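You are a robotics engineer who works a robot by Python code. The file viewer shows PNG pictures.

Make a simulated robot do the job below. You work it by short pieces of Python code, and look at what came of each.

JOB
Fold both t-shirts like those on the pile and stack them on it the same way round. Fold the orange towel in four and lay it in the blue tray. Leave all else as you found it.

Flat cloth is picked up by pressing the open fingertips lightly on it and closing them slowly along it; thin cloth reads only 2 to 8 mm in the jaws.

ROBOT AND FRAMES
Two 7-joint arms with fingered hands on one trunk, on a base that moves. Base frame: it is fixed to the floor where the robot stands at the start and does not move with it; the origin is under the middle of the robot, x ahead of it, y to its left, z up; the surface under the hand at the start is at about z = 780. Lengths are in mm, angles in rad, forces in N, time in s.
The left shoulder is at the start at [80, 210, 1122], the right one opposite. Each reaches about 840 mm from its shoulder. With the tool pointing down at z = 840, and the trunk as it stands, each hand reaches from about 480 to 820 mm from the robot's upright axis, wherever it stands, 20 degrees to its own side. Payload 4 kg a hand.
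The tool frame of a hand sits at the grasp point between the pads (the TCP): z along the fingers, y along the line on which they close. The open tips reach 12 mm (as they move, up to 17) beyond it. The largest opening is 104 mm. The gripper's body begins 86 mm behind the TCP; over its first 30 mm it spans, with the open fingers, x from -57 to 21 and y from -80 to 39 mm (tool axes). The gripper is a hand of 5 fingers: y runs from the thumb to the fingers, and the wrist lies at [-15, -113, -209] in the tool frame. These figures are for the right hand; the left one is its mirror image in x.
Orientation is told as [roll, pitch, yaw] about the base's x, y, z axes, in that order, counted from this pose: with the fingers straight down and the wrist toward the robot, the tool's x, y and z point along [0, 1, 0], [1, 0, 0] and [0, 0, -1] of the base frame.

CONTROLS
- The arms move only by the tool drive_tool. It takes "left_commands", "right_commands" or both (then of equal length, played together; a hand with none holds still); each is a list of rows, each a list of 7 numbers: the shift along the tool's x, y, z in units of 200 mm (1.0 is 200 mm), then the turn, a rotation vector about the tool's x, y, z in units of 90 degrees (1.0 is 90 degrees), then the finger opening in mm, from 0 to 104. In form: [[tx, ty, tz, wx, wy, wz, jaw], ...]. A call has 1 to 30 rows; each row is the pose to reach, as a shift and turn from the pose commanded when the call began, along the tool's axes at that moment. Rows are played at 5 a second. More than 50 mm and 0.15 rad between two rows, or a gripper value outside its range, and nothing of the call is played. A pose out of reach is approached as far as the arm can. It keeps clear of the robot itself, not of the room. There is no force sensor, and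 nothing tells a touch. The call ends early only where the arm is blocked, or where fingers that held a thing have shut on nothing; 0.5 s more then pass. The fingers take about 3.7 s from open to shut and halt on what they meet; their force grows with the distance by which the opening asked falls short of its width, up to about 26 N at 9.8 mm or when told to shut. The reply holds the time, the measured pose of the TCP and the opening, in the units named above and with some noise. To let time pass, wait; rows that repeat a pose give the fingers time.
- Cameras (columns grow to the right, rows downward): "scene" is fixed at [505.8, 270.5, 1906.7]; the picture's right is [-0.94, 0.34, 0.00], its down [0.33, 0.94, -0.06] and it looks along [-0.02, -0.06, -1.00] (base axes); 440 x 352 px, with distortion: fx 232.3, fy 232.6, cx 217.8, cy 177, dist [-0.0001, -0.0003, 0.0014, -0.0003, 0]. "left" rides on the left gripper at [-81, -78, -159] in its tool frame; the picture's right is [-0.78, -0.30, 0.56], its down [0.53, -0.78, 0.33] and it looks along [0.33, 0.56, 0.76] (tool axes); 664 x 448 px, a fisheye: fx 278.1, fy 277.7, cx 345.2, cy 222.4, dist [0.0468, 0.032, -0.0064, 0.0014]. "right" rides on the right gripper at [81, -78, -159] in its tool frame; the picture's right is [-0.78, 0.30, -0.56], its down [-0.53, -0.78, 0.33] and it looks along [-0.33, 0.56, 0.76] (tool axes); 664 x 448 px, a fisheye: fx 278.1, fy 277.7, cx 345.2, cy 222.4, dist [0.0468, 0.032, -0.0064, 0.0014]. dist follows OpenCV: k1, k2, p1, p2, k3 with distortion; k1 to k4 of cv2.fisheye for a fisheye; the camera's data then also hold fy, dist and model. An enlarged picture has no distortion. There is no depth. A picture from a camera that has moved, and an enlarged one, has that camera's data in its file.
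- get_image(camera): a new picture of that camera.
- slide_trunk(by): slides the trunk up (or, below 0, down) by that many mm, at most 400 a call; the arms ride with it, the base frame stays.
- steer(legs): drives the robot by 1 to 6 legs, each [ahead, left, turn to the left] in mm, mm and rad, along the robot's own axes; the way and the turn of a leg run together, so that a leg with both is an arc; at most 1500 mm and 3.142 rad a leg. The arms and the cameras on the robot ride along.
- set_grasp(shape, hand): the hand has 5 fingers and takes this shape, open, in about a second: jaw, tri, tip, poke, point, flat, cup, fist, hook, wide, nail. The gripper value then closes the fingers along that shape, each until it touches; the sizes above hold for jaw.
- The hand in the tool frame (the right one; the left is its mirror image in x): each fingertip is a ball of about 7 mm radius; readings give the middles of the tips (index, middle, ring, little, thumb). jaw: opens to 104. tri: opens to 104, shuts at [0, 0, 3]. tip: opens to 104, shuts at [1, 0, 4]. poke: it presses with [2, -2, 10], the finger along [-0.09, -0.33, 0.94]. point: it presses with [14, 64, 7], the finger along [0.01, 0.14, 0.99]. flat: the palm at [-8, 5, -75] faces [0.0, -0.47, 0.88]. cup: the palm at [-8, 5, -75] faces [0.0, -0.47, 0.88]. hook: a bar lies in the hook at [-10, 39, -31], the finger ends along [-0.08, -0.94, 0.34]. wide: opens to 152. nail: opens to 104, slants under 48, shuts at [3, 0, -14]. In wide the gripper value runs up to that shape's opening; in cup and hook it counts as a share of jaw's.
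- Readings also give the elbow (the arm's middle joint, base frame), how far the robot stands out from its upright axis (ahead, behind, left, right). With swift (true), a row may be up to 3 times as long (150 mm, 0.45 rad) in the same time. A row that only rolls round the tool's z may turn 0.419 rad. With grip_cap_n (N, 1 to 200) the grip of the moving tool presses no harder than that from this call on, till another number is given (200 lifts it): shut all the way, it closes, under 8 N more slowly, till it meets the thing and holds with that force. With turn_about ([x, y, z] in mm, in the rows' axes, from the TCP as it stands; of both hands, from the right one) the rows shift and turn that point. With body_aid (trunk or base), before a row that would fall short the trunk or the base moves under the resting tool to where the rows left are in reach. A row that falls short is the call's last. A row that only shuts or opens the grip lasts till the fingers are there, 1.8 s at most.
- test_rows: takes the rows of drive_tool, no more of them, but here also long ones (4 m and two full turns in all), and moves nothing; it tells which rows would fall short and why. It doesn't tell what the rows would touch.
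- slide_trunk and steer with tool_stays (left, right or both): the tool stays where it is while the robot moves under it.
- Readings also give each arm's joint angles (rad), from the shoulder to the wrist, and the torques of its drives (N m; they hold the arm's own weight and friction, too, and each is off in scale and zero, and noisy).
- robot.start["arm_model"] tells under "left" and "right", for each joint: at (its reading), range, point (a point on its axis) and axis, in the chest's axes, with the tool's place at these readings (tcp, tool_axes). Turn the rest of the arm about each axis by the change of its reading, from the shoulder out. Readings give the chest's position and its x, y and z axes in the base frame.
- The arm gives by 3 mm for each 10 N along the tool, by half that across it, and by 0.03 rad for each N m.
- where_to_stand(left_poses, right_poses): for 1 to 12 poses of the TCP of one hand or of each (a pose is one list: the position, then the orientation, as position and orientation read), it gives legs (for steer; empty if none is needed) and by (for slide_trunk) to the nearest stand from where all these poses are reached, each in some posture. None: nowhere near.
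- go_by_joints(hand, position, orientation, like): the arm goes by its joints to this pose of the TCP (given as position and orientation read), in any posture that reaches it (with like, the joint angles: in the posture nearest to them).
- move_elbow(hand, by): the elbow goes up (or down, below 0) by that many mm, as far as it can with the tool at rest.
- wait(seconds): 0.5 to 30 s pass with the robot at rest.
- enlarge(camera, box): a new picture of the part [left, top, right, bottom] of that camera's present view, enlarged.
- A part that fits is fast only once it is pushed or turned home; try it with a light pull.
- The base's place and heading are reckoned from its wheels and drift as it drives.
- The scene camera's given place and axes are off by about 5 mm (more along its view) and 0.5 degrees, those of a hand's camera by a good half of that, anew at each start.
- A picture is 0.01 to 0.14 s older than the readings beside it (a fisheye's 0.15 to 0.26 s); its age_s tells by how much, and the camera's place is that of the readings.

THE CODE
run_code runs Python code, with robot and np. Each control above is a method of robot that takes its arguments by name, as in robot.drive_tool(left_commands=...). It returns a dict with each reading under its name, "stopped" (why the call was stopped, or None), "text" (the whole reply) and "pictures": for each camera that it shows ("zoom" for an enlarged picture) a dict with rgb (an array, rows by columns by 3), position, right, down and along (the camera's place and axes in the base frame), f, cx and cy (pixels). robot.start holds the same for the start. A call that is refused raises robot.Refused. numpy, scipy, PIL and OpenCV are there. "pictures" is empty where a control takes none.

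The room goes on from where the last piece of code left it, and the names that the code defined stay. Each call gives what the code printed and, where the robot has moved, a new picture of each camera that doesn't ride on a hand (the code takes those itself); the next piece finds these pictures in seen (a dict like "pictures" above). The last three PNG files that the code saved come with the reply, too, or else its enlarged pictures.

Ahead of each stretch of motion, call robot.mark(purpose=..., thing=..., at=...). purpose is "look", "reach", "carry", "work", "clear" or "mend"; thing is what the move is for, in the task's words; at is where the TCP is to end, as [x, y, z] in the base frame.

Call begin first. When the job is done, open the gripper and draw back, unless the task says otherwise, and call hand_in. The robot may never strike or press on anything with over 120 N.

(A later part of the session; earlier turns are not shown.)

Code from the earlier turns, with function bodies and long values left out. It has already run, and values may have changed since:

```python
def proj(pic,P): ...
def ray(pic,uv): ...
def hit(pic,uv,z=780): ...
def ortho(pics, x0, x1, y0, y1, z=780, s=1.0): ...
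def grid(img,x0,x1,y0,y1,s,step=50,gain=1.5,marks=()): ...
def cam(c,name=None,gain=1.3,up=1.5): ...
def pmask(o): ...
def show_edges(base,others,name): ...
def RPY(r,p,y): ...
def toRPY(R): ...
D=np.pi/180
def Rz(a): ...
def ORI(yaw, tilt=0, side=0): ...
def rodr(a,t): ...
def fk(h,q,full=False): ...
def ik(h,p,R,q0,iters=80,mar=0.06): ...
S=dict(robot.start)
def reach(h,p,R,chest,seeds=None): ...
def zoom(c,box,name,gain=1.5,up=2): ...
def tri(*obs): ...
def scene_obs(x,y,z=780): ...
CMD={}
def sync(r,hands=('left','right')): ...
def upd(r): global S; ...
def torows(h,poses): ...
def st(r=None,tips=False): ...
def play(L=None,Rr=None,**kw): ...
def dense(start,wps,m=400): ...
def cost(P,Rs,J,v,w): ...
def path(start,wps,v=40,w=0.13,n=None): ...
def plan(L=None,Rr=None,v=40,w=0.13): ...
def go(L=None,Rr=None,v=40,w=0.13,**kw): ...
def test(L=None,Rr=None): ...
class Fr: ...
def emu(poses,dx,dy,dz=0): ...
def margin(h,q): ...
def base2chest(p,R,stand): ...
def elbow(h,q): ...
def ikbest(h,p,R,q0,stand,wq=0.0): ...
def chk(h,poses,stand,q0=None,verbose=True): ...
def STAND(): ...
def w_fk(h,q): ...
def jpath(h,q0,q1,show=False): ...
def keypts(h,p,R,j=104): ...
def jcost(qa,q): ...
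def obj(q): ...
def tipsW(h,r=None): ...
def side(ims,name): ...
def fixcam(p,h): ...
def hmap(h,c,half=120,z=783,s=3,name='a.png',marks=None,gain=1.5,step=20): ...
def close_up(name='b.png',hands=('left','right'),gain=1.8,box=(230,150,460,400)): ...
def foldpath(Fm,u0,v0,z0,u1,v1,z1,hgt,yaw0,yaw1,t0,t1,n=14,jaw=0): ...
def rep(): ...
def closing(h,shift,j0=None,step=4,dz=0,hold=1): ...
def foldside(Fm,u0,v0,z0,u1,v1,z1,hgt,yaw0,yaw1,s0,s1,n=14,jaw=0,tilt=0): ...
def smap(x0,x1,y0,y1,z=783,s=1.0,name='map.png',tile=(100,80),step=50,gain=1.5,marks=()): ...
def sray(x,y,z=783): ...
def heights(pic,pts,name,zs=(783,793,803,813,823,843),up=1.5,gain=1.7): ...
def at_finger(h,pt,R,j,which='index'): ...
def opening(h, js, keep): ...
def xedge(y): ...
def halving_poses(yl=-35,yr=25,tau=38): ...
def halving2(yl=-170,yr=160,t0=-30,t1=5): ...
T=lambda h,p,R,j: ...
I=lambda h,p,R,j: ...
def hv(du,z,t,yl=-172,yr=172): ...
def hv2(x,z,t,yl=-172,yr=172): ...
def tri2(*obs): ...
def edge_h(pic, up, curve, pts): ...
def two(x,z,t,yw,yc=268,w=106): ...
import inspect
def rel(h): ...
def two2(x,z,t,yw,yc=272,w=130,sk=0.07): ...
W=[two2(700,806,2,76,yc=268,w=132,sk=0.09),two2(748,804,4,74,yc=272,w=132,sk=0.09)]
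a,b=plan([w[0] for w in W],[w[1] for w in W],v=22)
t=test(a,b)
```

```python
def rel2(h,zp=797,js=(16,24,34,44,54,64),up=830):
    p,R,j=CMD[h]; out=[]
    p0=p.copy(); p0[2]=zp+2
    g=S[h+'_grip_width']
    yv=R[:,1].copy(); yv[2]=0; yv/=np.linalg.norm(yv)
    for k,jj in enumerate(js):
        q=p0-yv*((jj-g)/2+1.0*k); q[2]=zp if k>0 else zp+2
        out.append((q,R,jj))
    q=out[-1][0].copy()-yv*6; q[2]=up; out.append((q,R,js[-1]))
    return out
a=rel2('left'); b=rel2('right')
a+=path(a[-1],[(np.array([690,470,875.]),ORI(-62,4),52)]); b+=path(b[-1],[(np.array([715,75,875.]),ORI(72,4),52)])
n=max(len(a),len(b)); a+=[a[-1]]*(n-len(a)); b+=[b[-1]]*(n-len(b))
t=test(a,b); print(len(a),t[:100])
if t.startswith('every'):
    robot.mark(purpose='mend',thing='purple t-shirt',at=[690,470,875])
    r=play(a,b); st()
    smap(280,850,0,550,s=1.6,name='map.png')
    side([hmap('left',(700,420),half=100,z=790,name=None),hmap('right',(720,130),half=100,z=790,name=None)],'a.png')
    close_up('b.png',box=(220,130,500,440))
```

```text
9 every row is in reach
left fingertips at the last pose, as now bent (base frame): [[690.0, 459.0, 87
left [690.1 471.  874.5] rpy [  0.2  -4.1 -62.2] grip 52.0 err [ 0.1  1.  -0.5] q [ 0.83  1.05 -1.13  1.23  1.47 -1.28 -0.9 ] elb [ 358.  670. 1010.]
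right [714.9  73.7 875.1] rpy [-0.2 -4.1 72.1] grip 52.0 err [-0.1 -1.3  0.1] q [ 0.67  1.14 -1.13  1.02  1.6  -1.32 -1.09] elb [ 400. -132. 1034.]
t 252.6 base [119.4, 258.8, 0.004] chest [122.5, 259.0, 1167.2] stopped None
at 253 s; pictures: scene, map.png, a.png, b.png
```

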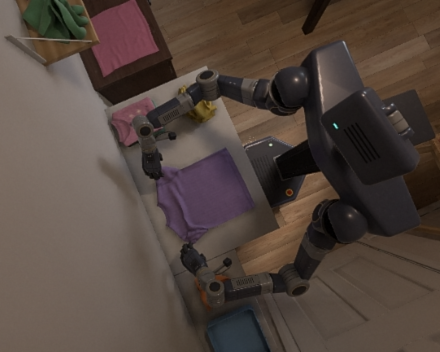

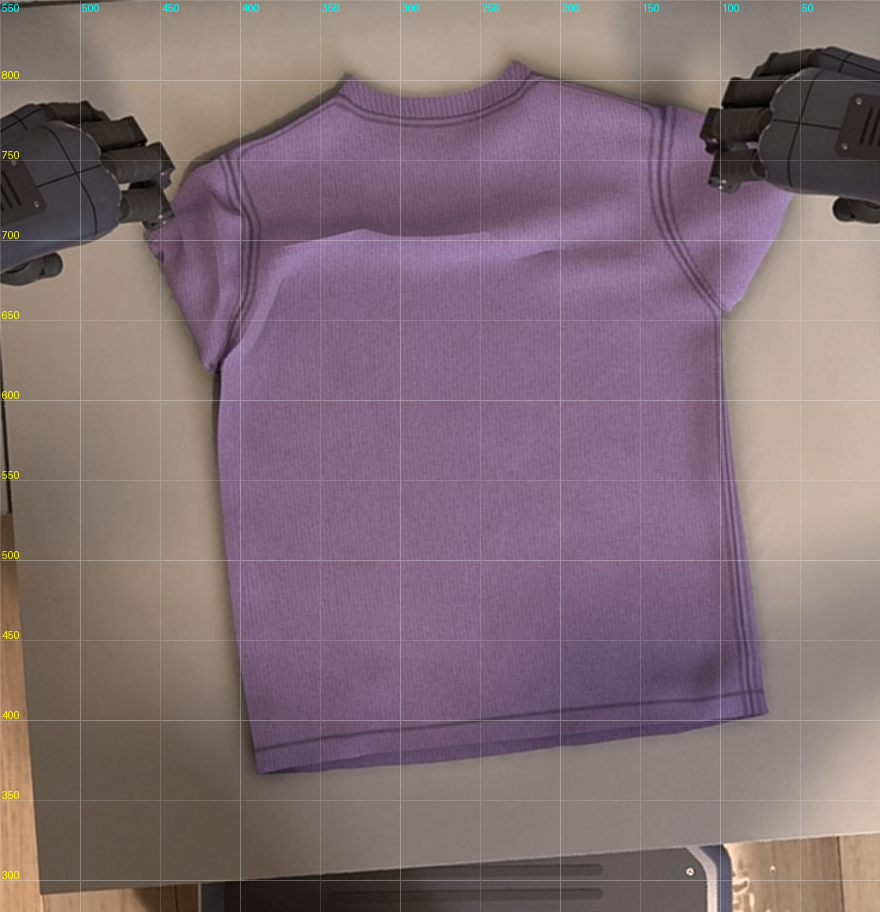

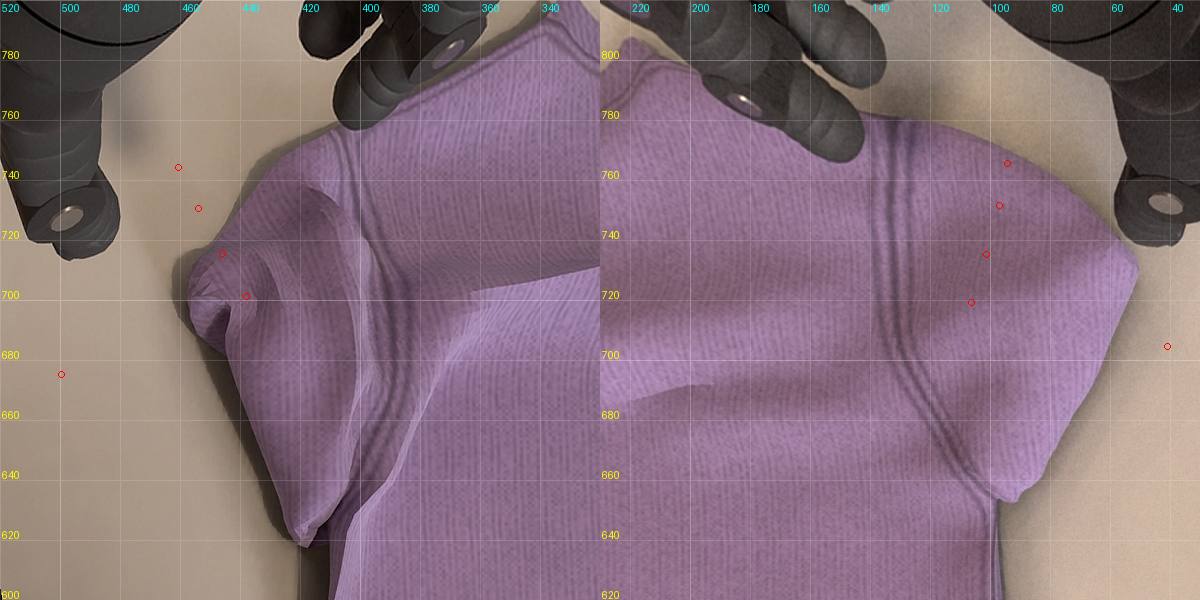

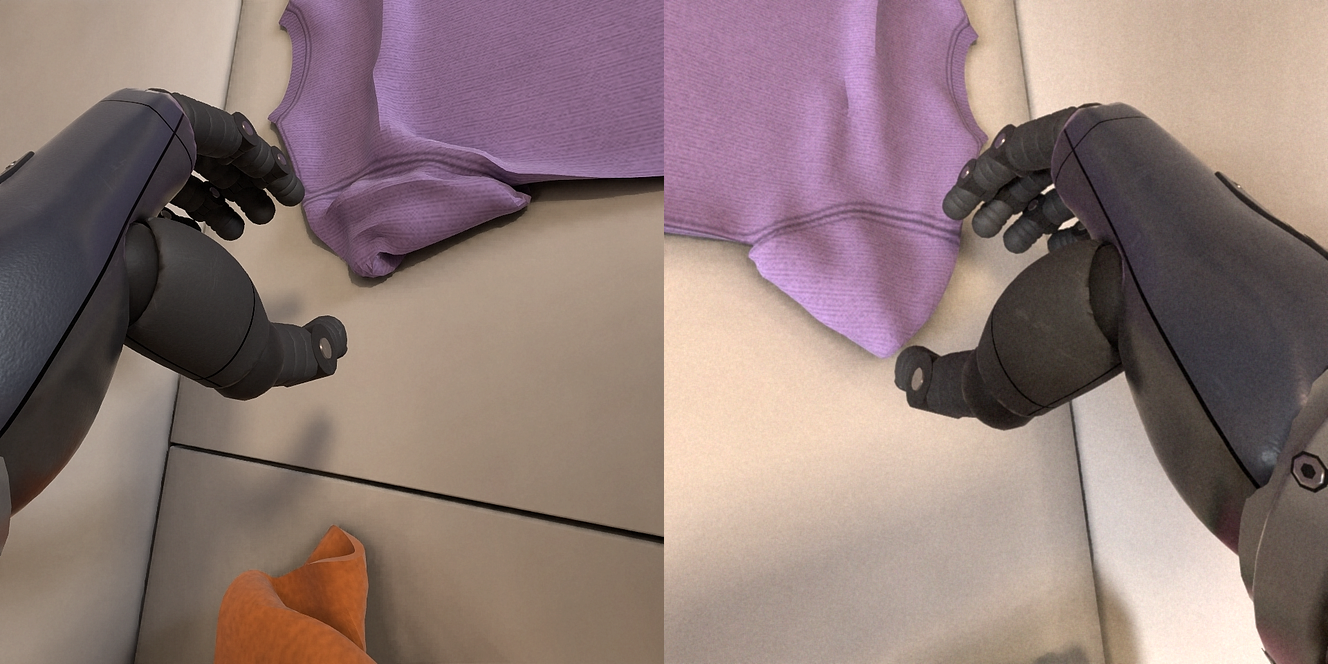

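```python
import linecache
ks=[k for k in linecache.cache if k.startswith('<') or 'code' in k or 'piece' in k]
print(len(ks),ks[:5],ks[-5:]); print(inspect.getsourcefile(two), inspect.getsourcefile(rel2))
```

```text
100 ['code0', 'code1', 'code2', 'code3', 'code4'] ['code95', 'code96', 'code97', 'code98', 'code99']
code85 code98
at 253 s; pictures: none, as the robot has not moved
```

```python
import re
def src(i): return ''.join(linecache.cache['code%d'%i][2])
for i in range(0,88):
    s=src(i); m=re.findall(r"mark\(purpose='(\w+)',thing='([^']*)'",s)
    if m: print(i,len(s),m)
```

```text
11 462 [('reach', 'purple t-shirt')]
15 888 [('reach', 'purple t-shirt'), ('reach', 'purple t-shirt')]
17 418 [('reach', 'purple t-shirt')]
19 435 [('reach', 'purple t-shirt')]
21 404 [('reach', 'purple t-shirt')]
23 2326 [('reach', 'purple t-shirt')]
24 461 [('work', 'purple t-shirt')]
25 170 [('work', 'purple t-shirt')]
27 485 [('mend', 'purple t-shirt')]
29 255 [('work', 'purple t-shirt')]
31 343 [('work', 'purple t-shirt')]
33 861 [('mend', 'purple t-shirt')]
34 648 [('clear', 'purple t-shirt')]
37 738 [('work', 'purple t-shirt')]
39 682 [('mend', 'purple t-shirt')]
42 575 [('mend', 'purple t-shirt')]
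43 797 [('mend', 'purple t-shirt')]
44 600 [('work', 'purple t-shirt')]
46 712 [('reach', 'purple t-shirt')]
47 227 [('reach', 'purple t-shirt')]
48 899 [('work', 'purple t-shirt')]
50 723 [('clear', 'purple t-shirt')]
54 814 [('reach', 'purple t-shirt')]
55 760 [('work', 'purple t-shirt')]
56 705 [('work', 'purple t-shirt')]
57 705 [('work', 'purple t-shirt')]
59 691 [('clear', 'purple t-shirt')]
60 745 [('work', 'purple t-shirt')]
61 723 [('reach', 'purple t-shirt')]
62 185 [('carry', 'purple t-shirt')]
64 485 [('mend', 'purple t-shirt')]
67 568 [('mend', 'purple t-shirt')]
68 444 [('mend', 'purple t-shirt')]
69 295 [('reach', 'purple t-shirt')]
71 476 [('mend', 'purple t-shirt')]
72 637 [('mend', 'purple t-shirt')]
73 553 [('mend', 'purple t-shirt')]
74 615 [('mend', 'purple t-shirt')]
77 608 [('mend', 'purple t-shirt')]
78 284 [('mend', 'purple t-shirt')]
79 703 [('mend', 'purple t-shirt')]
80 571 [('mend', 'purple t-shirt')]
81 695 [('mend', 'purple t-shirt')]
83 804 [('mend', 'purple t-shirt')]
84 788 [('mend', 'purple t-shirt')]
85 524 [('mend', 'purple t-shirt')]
at 253 s; pictures: none, as the robot has not moved
```

```python
F=Fr((385,230),6.9)
Rd=ORI(-83,0.5)
a=path(CMD['left'],[(F.P(180,110,880),ORI(-74,3),80),(F.P(45,8,830),Rd,100),(F.P(32,0,802),Rd,100)],v=40)
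a+=[(F.P(32,0,796),Rd,100),(F.P(32,0,792.5),Rd,100)]
a+=path(a[-1],[(F.P(-12,0,792.5),Rd,100)],v=11)
a+=path(a[-1],[(F.P(-12,0,808),Rd,100),(F.P(40,-40,855),ORI(-80,-4),80)],v=25)
b=path(CMD['right'],[(F.P(335,-200,860),ORI(70,2),50)],n=8)
t=test(a,b+[b[-1]]*(len(a)-len(b))); print(len(a),t[:200])
if t.startswith('every'):
    robot.mark(purpose='work',thing='purple t-shirt',at=F.P(-12,0,792.5).round().tolist())
    r=play(a,b); st()
    smap(280,850,0,550,s=1.6,name='map.png')
    hmap('right',(700,120),half=100,z=788,name='a.png')
```

```text
21 every row is in reach
left fingertips at the last pose, as now bent (base frame): [[429.0, 162.0, 848.0], [446.0, 165.0, 848.0], [462.0, 167.0, 852.0], [478.0, 167.0, 864.0], [424.0, 229.0, 854.0]]
ri
left [429.8 195.3 854.8] rpy [  0.    4.  -80.1] grip 78.0 err [ 0.3  0.2 -0.2] q [ 0.37  0.7  -1.36  1.96  0.82 -1.42 -0.08] elb [369. 557. 934.]
right [741.9  70.1 860.6] rpy [-0.1 -1.9 70.1] grip 49.9 err [ 0.3 -1.6  0.6] q [ 0.58  1.18 -1.12  0.85  1.58 -1.29 -1.13] elb [ 420. -114. 1042.]
t 257.4 base [119.5, 258.8, 0.004] chest [122.7, 258.4, 1166.3] stopped None
at 257 s; pictures: scene, map.png, a.png
```

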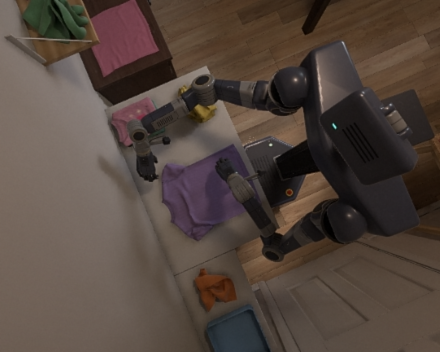

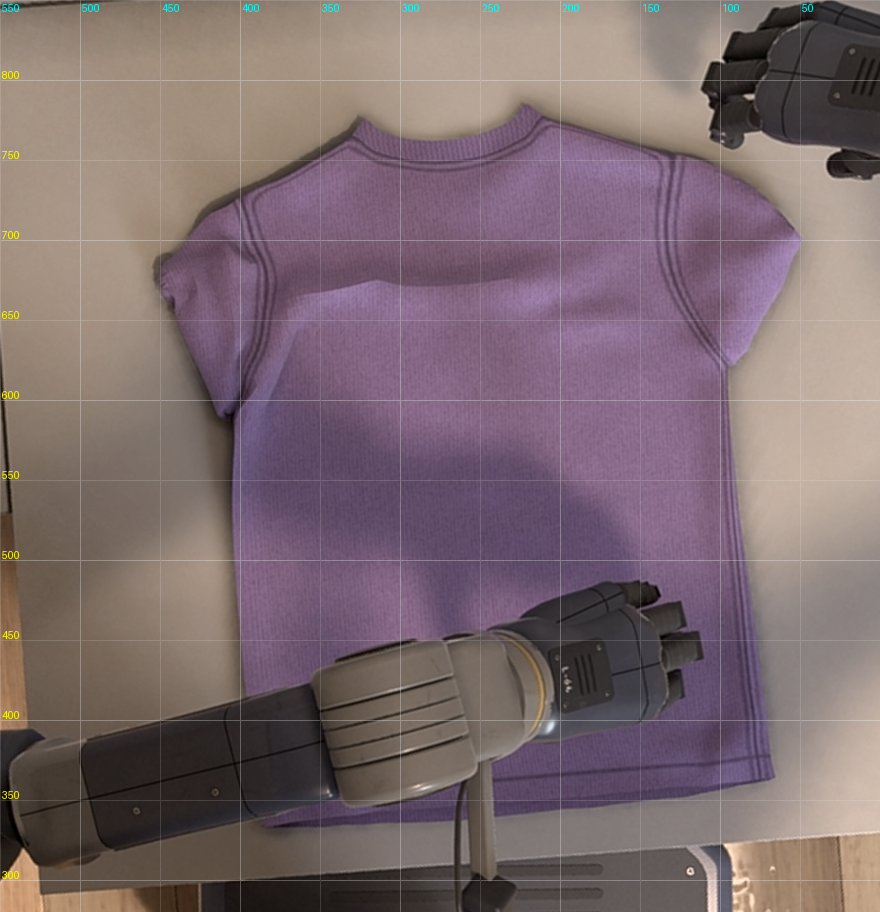

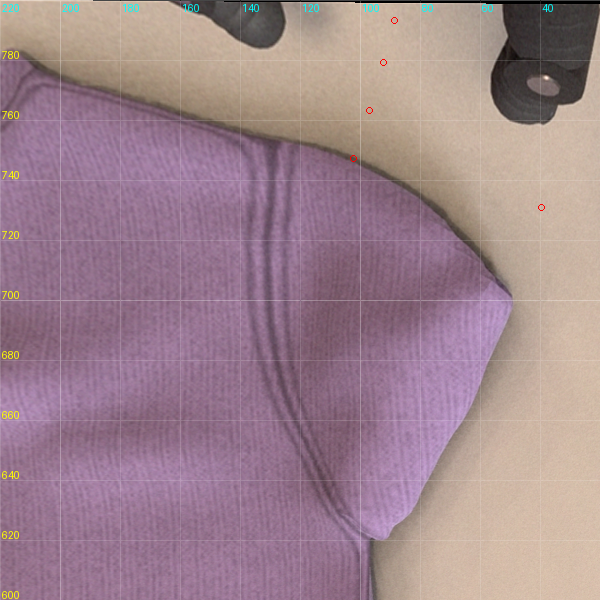

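```python
F=Fr((348,226),6.0)
YR=58; Pp=np.array([712,86,791.])
b=path(CMD['right'],[(Pp+[3,-2,32],ORI(YR+2,0),46),(Pp+[0,0,8],ORI(YR,0),46)],v=22)+[(Pp,ORI(YR,0),46)]
robot.mark(purpose='reach',thing='purple t-shirt right sleeve',at=Pp.tolist())
play(None,b,grip_cap_n=8); rep()
dl=np.array([np.cos(YR*D),np.sin(YR*D),0])
b=closing('right',dl*19)
print(F.uv(b[-1][0]))
b+=path(b[-1],[(F.P(360,-155,815),ORI(68,-3),0),(F.P(360,-138,840),ORI(77,-8),0),(F.P(360,-114,856),ORI(86,-13),0)],v=16)
a=path(CMD['left'],[(F.P(100,-80,862),ORI(-80,-6),70),(F.P(130,-135,858),ORI(-81,-10),66)],n=len(b))
t=test(a,b).split('\n')[0]; print(t)
if t.startswith('every'):
    robot.mark(purpose='work',thing='purple t-shirt',at=F.P(360,-114,856).round().tolist())
    play(a,b); rep(); st()
    pr=cam('right','r.png',1.6); pl=cam('left','l.png',1.6); o,_=smap(280,850,0,550,s=1.6)
```

```text
l z 854.8 err [-0.2  0.6 -0.2] g 80.6 tipz [847.8 847.3 850.7 865.7 855. ] tq [-0.19, 5.44, 3.13, 3.34, -0.03, 0.87, -0.03]
r z 793.7 err [ 0.1 -1.5  2.7] g 45.8 tipz [790.4 789.6 794.1 806.1 790.8] tq [0.98, 10.62, 2.94, 3.12, 0.01, 0.35, 0.09]
[ 359.1 -162.3]
every row is in reach
l z 857.9 err [ 0.4  0.6 -0.1] g 66.8 tipz [846.5 847.1 850.9 863.8 861.8] tq [-0.17, 11.39, 4.43, 3.33, 0.02, 0.61, -0.01]
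r z 856.1 err [ 0.5 -1.4  0.1] g 9.4 tipz [850.9 850.4 855.5 867.4 856.7] tq [1.07, 15.53, 4.18, 3.07, 0.45, 0.36, 0.16]
left [491.8 105.9 857.9] rpy [  0.1  10.1 -81.2] grip 66.8 err [ 0.4  0.6 -0.1] q [-0.1   0.97 -1.16  1.48  0.93 -1.38 -0.08] elb [442. 464. 990.]
right [718.4 148.9 856.1] rpy [ 0.1 13.1 86.1] grip 9.4 err [ 0.5 -1.4  0.1] q [ 0.33  1.27 -1.24  0.83  1.49 -1.39 -1.09] elb [ 463.  -60. 1072.]
t 263.7 base [119.5, 258.8, 0.004] chest [123.3, 258.2, 1167.2] stopped None
at 264 s; pictures: scene, r.png, l.png, map.png
```

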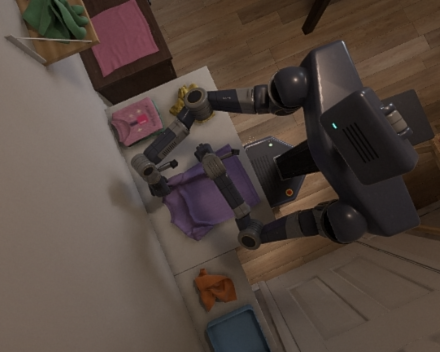

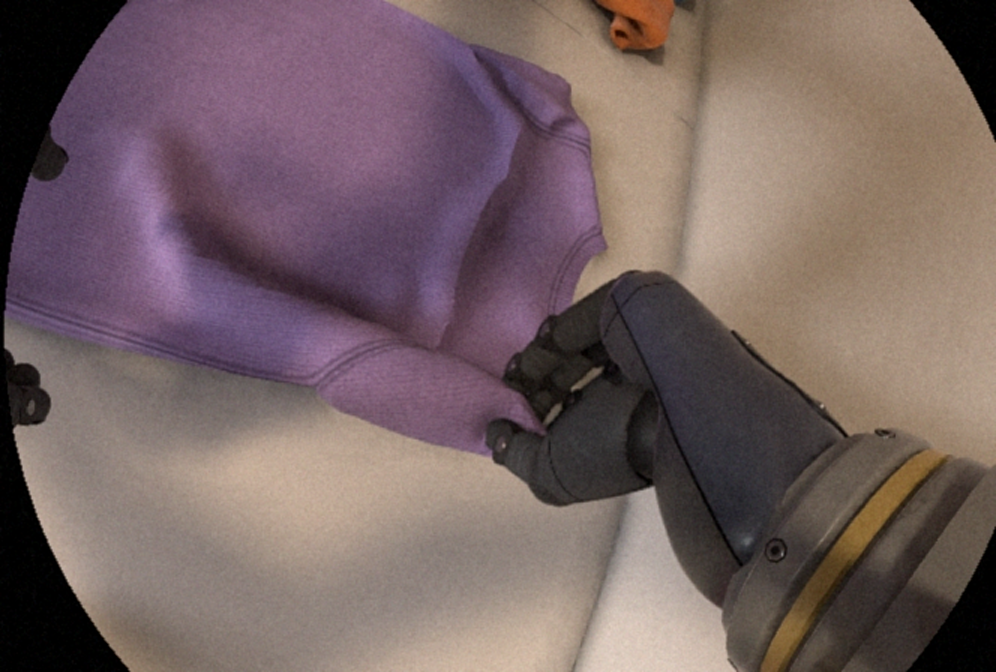

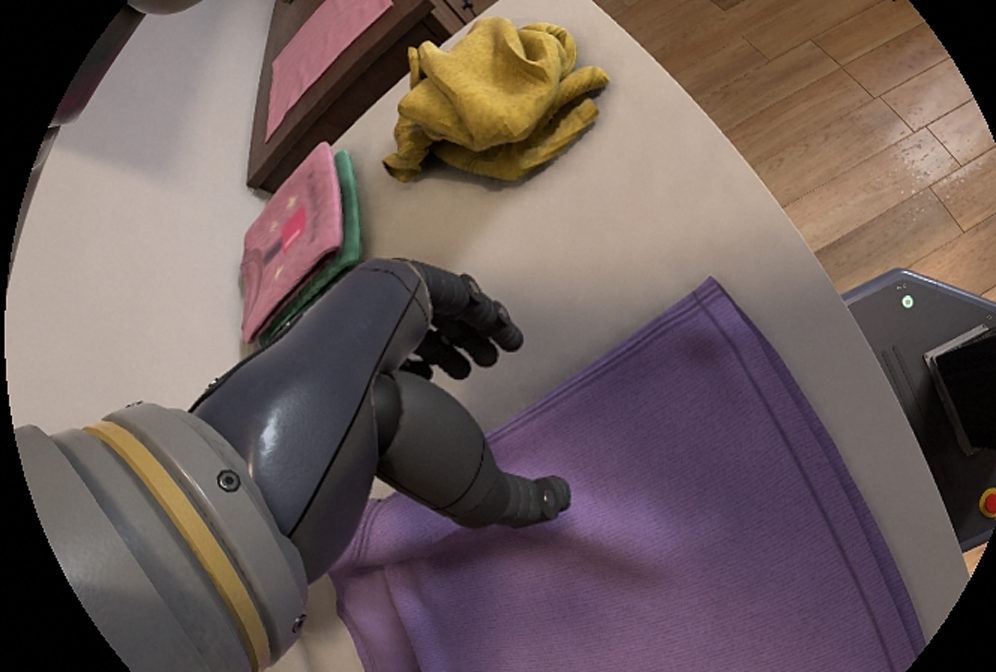

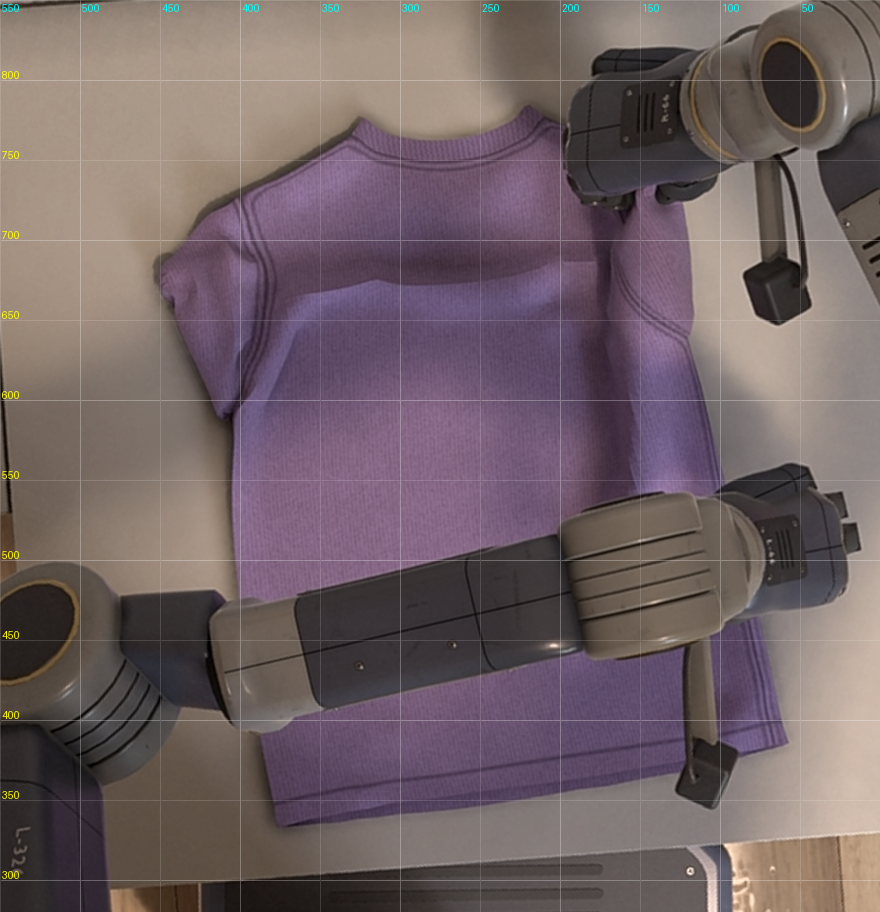

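```python
zR=fixcam(robot.enlarge(camera='right',box=[10,150,270,330])['pictures']['zoom'],'right')
heights(zR,[(640,118),(620,114),(600,109),(580,105),(560,101),(545,98)],'a.png')
```

```text
at 264 s; pictures: a.png
```

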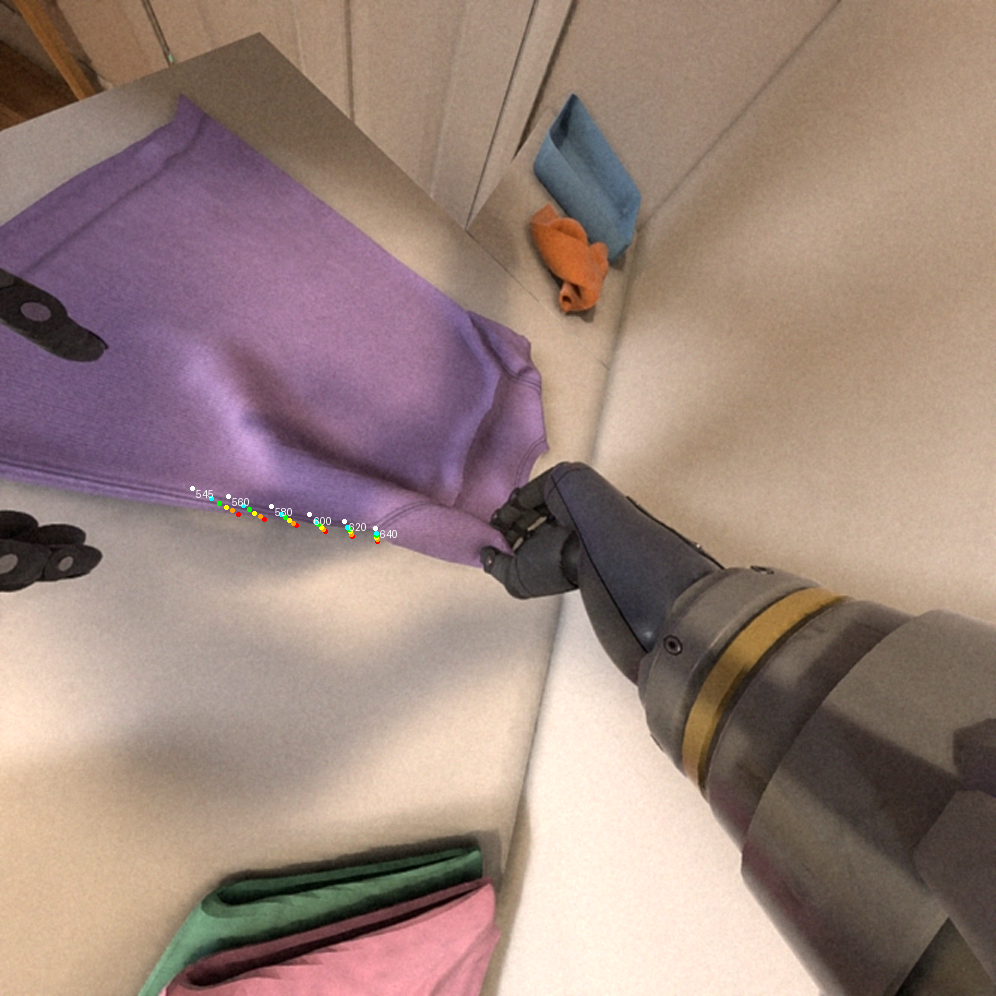

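```python
Rk=ORI(-78,-14)
robot.mark(purpose='reach',thing='purple t-shirt hem corner',at=[415,115,802])
a=path(CMD['left'],[I('left',[565,62,835],Rk,64),I('left',[586,72,800],Rk,64),I('left',[586,85,790.5],Rk,58)],v=30)
a+=path(a[-1],[I('left',[582,127,790.5],Rk,50)],v=12)
a+=path(a[-1],[I('left',[500,113,790.5],Rk,50)],v=14)
t=test(a,None).split('\n')[0]; print(len(a),t)
if t.startswith('every'):
    play(a,None); rep()
    pr=cam('right','r.png',1.6); pl=cam('left','l.png',1.6); o,_=smap(280,850,0,550,s=1.6)
```

```text
15 every row is in reach
l z 802.7 err [-0.4  0.1  0.5] g 50.2 tipz [791.  791.5 795.3 806.9 807.8] tq [-0.6, 10.2, 4.05, 3.33, 0.02, 0.5, 0.07]
r z 856.1 err [ 0.5 -1.2  0.1] g 9.4 tipz [850.3 850.4 855.5 867.4 856.3] tq [1.07, 15.79, 4.17, 3.0, 0.44, 0.37, 0.15]
at 268 s; pictures: scene, r.png, l.png, map.png
```

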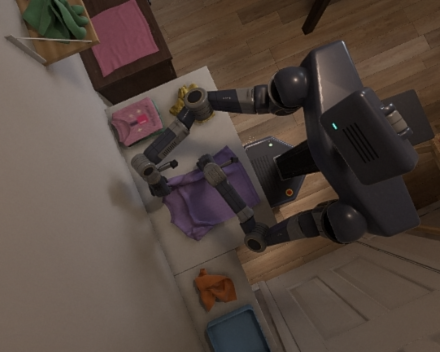

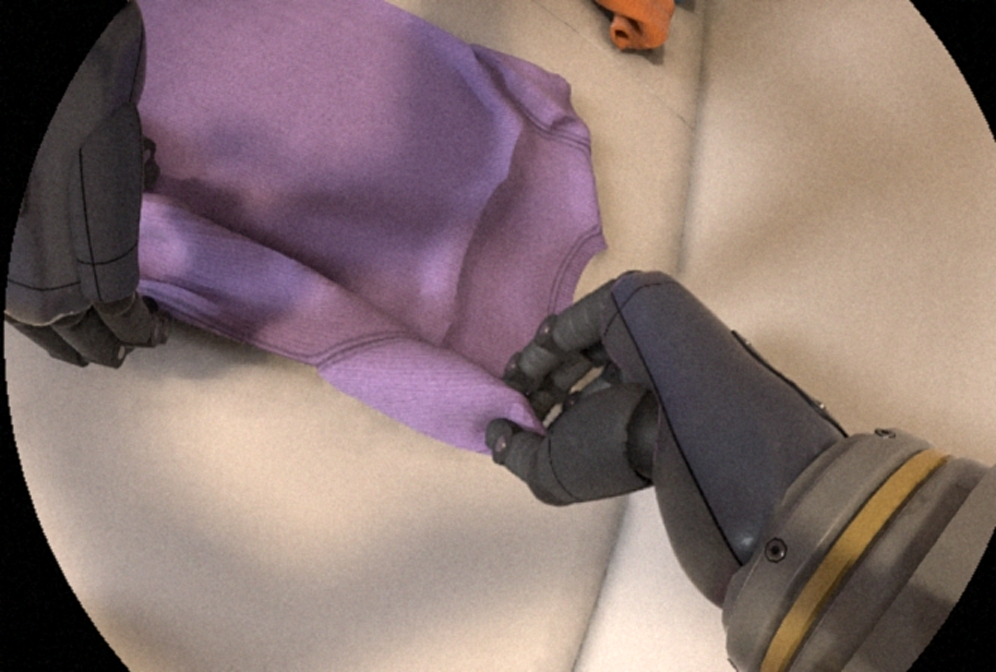

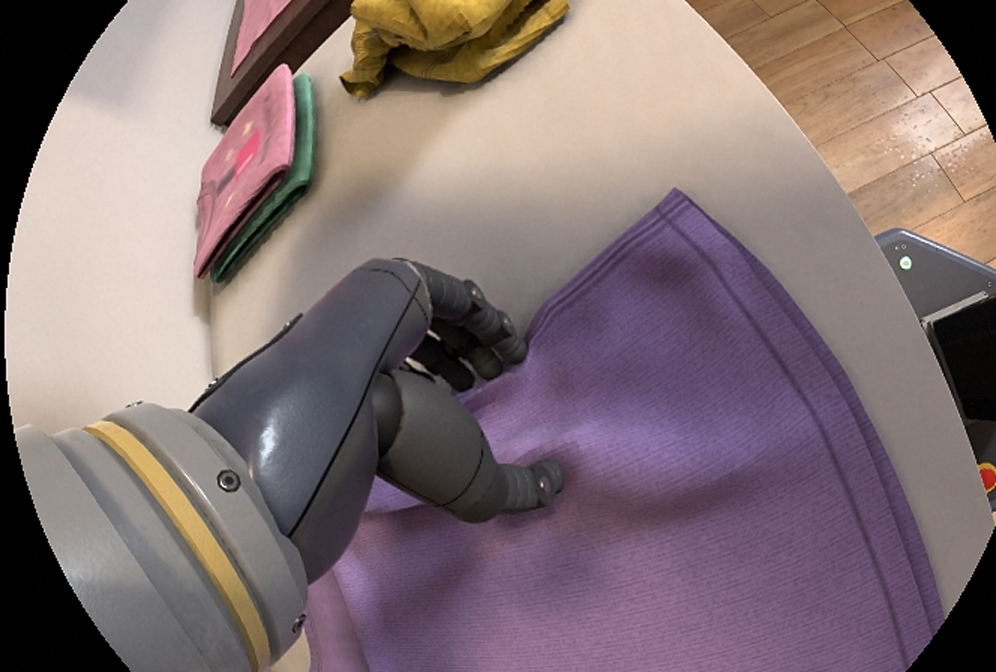

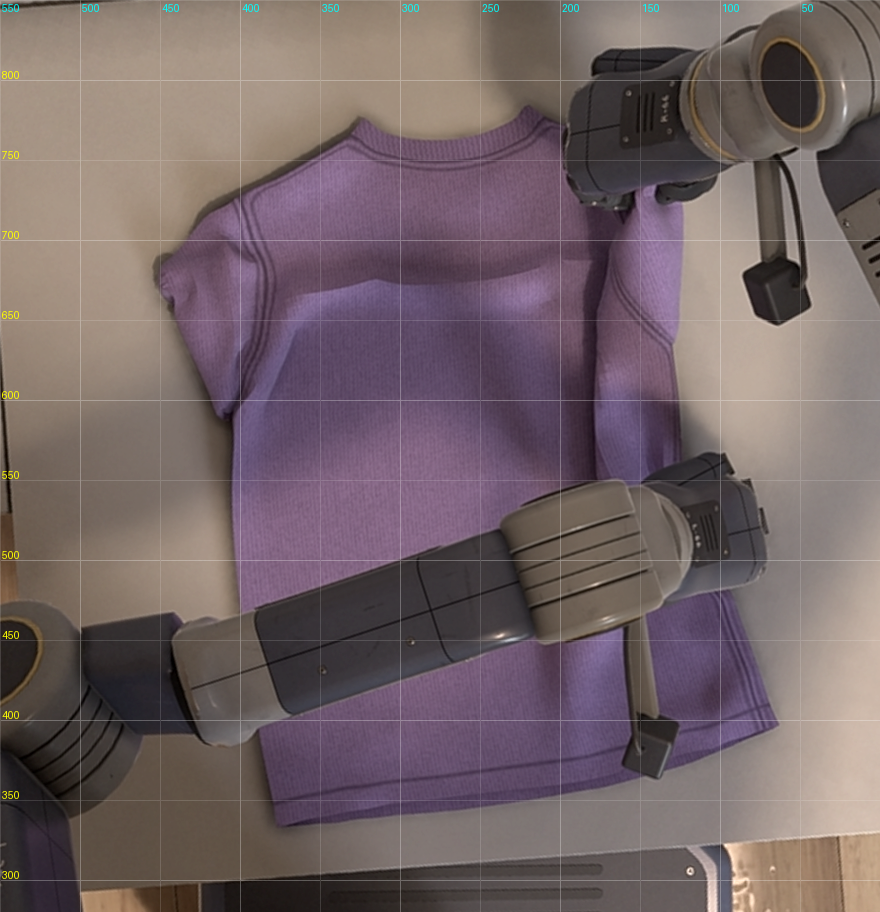

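```python
zoom('left',[270,170,420,320],'a.png',2.2,1.2); zoom('right',[10,150,190,290],'b.png',2.2,1.2)
```

```text
at 268 s; pictures: a.png, b.png
```

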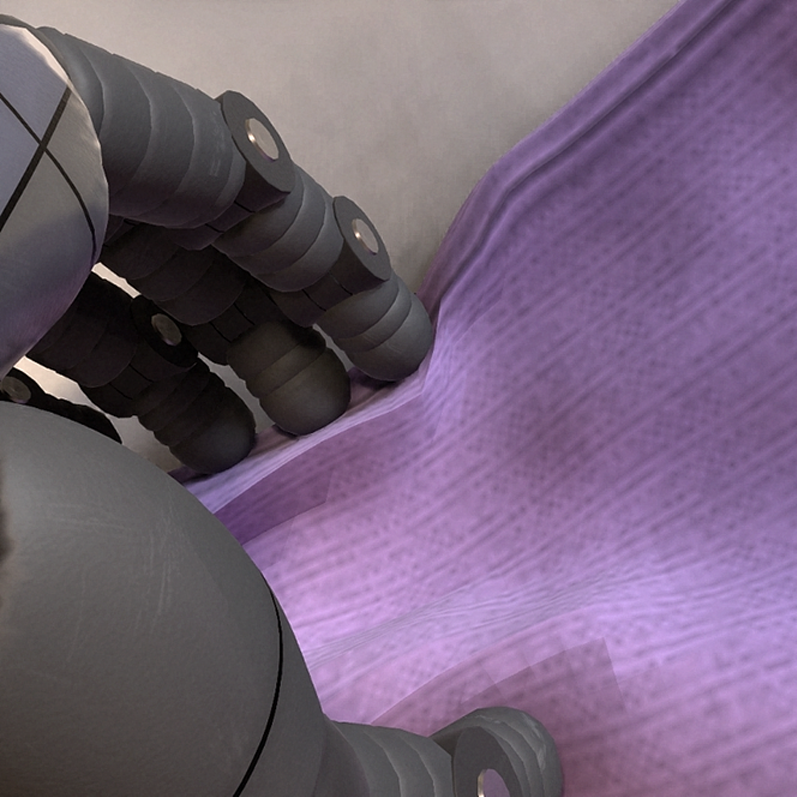

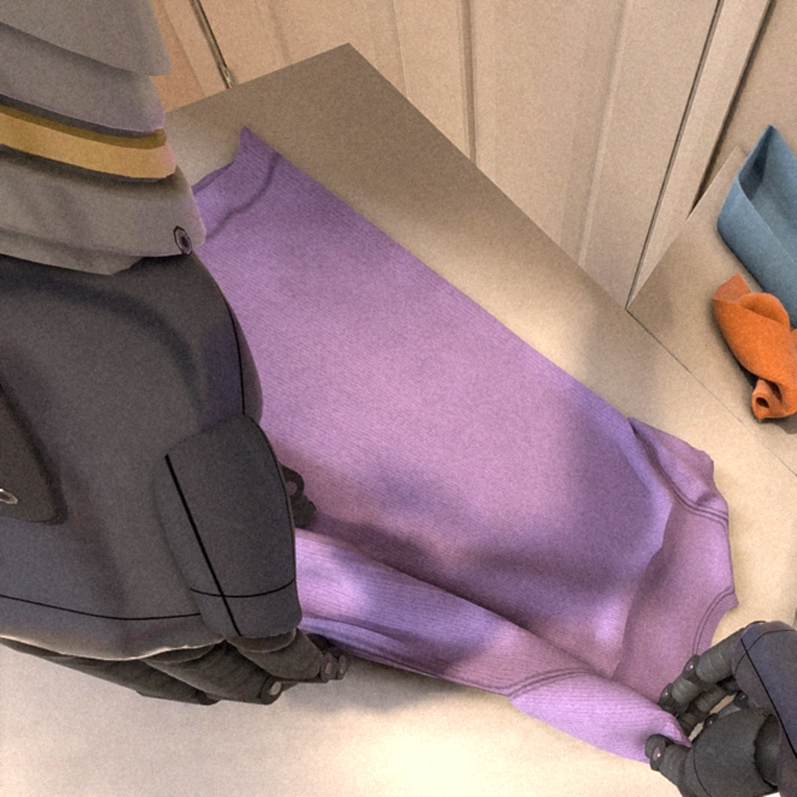

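```python
a=path(CMD['left'],[I('left',[505,98,791.5],Rk,54),I('left',[560,92,792],Rk,60),I('left',[592,100,791],Rk,62)],v=22)
b=path(CMD['right'],[(F.P(358,-120,872),ORI(86,-11),0),(F.P(356,-122,888),ORI(86,-10),0)],n=len(a))
t=test(a,b).split('\n')[0]; print(len(a),t)
if t.startswith('every'):
    robot.mark(purpose='mend',thing='purple t-shirt side seam',at=a[-1][0].round().tolist())
    play(a,b); rep()
    zoom('left',[250,150,450,350],'a.png',2.0,1.2); pr=cam('right','r.png',1.6); o,_=smap(280,850,0,550,s=1.6)
```

```text
5 every row is in reach
l z 804.4 err [0.1 0.3 0.2] g 61.1 tipz [791.4 791.4 795.5 807.2 810.1] tq [-0.02, 12.51, 3.72, 3.42, -0.01, 0.63, 0.01]
r z 888.5 err [ 0.1 -1.4  0.5] g 9.4 tipz [883.2 883.2 888.2 900.3 888.4] tq [0.88, 15.48, 4.4, 2.69, 0.5, 0.41, 0.11]
at 270 s; pictures: scene, a.png, r.png, map.png
```

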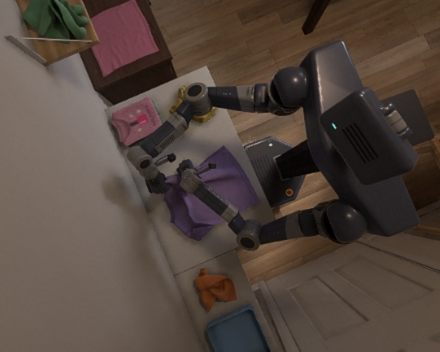

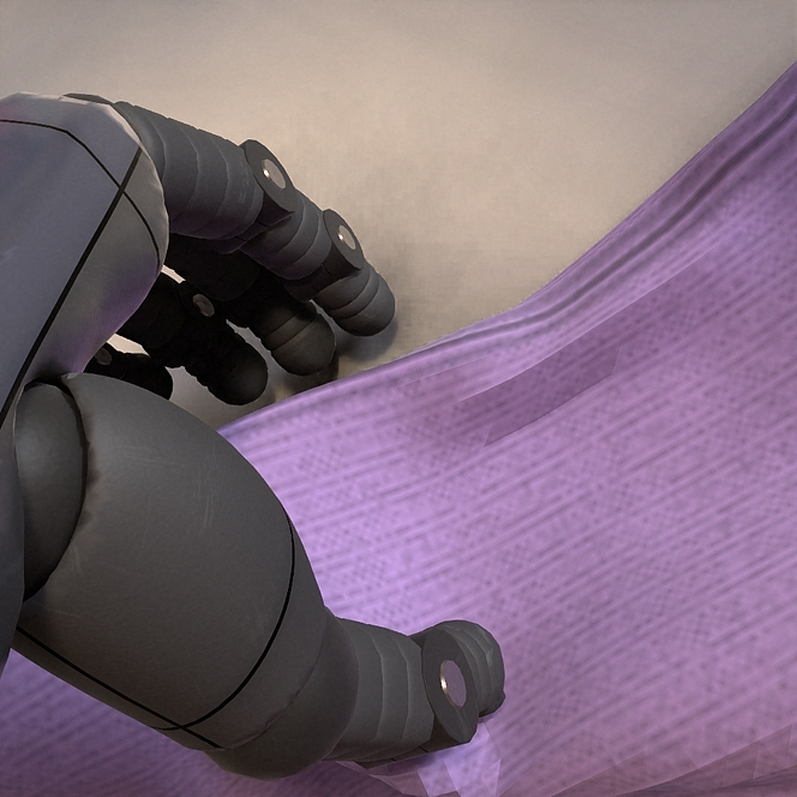

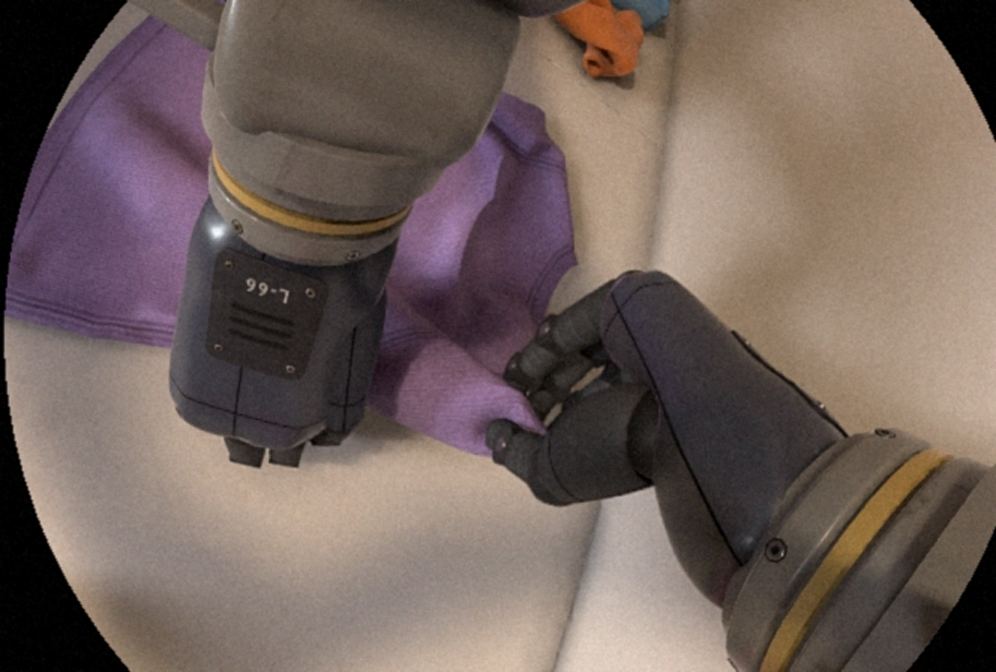

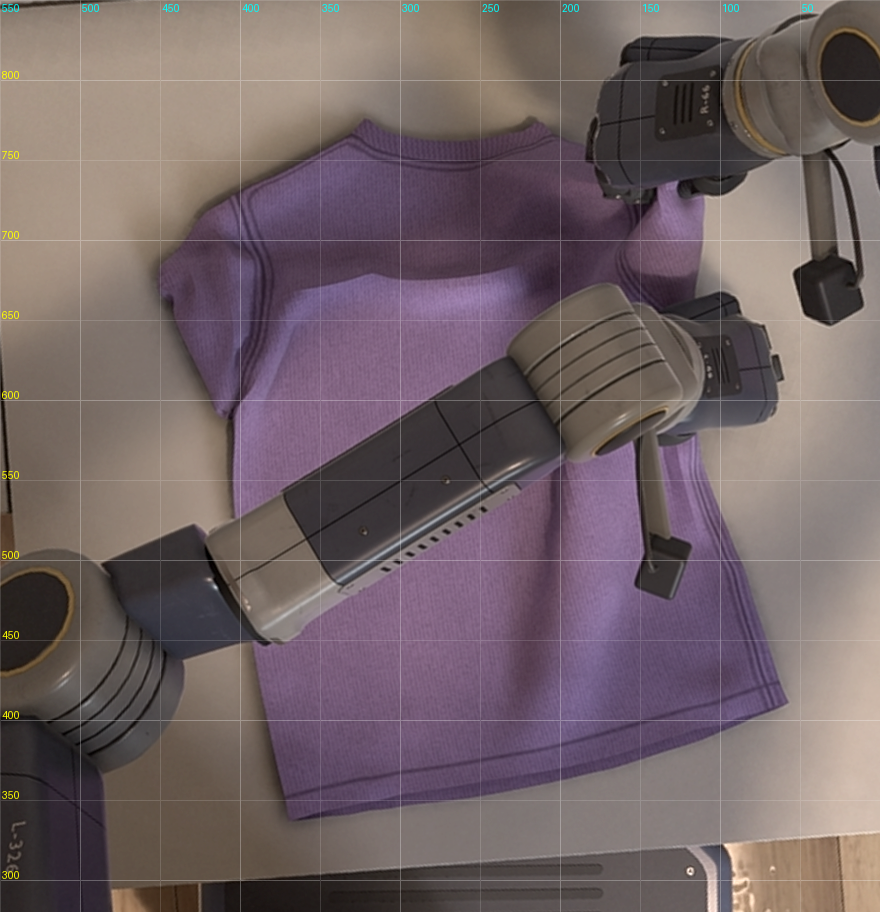

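```python
zl=fixcam(robot.enlarge(camera='left',box=[250,150,450,350])['pictures']['zoom'],'left')
edge_h(zl,1.2,[(220,430),(300,392),(400,358),(470,325),(520,303),(600,235),(700,145),(796,62)],[(575,115),(550,107),(520,96)])
for uv in [(220,430),(300,392),(400,358),(520,303)]:
    print(uv,[hit(zl,(uv[0]/1.2,uv[1]/1.2),z).round()[:2].tolist() for z in (785,800,815,830)])
print(tipsW('left').round())
zoom('right',[170,200,340,340],'b.png',2.4,1.2)
```

```text
(575, 115) [574. 118. 809.] 0.3
(550, 107) [550. 107. 785.] 0.3
(520, 96) [520.  97. 788.] 0.6
(220, 430) [[640.0, 114.0], [630.0, 118.0], [619.0, 121.0], [608.0, 124.0]]
(300, 392) [[617.0, 113.0], [608.0, 116.0], [599.0, 120.0], [590.0, 123.0]]
(400, 358) [[591.0, 113.0], [584.0, 117.0], [577.0, 120.0], [570.0, 124.0]]
(520, 303) [[562.0, 111.0], [557.0, 115.0], [553.0, 119.0], [548.0, 122.0]]
[[591. 101. 791.]
 [609. 104. 791.]
 [625. 106. 796.]
 [641. 104. 807.]
 [583. 174. 810.]]
at 270 s; pictures: b.png
```

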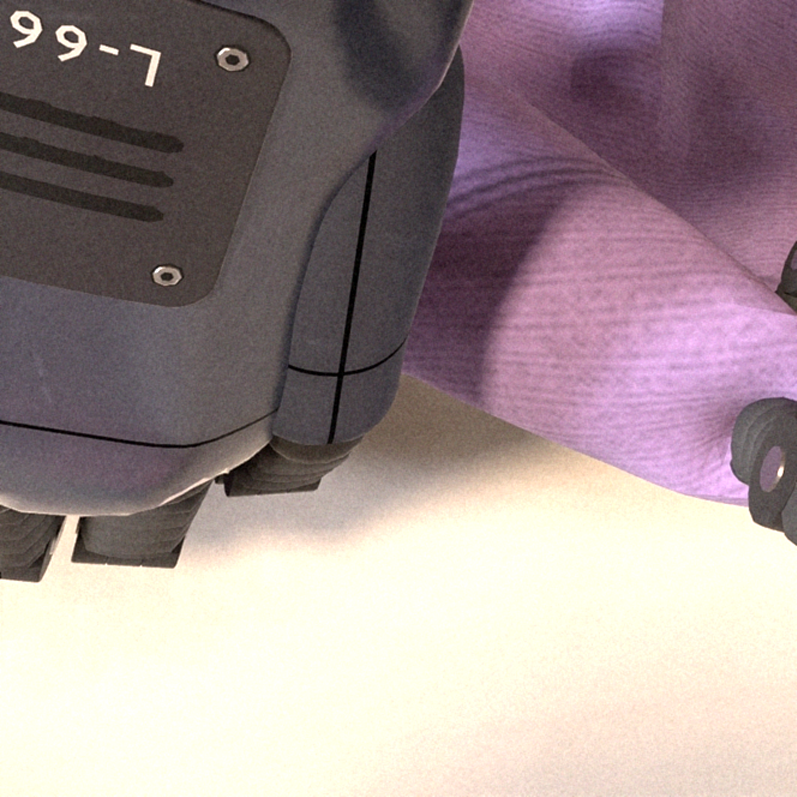

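```python
Rk=ORI(-76,-27)
a=path(CMD['left'],[I('left',[600,103,790.5],ORI(-77,-22),66),I('left',[603,118,790],Rk,68),I('left',[600,142,790],Rk,62)],v=12,w=0.1)
t=test(a,None).split('\n')[0]; print(len(a),t)
if t.startswith('every'):
    robot.mark(purpose='reach',thing='purple t-shirt side seam',at=a[-1][0].round().tolist())
    play(a,None); rep()
    zoom('left',[250,150,450,350],'a.png',2.0,1.2); pr=cam('right','r.png',1.6); o,_=smap(280,850,0,550,s=1.6)
```

```text
5 every row is in reach
l z 811.5 err [-0.2  0.5  0.5] g 52.0 tipz [791.9 791.9 797.1 806.2 822.2] tq [-0.93, 13.95, 3.78, 2.65, 0.02, 0.25, -0.02]
r z 888.3 err [ 0.7 -1.5  0.3] g 9.4 tipz [883.1 883.1 888.1 900.2 888.1] tq [1.15, 15.55, 4.35, 2.88, 0.5, 0.36, 0.14]
at 272 s; pictures: scene, a.png, r.png, map.png
```

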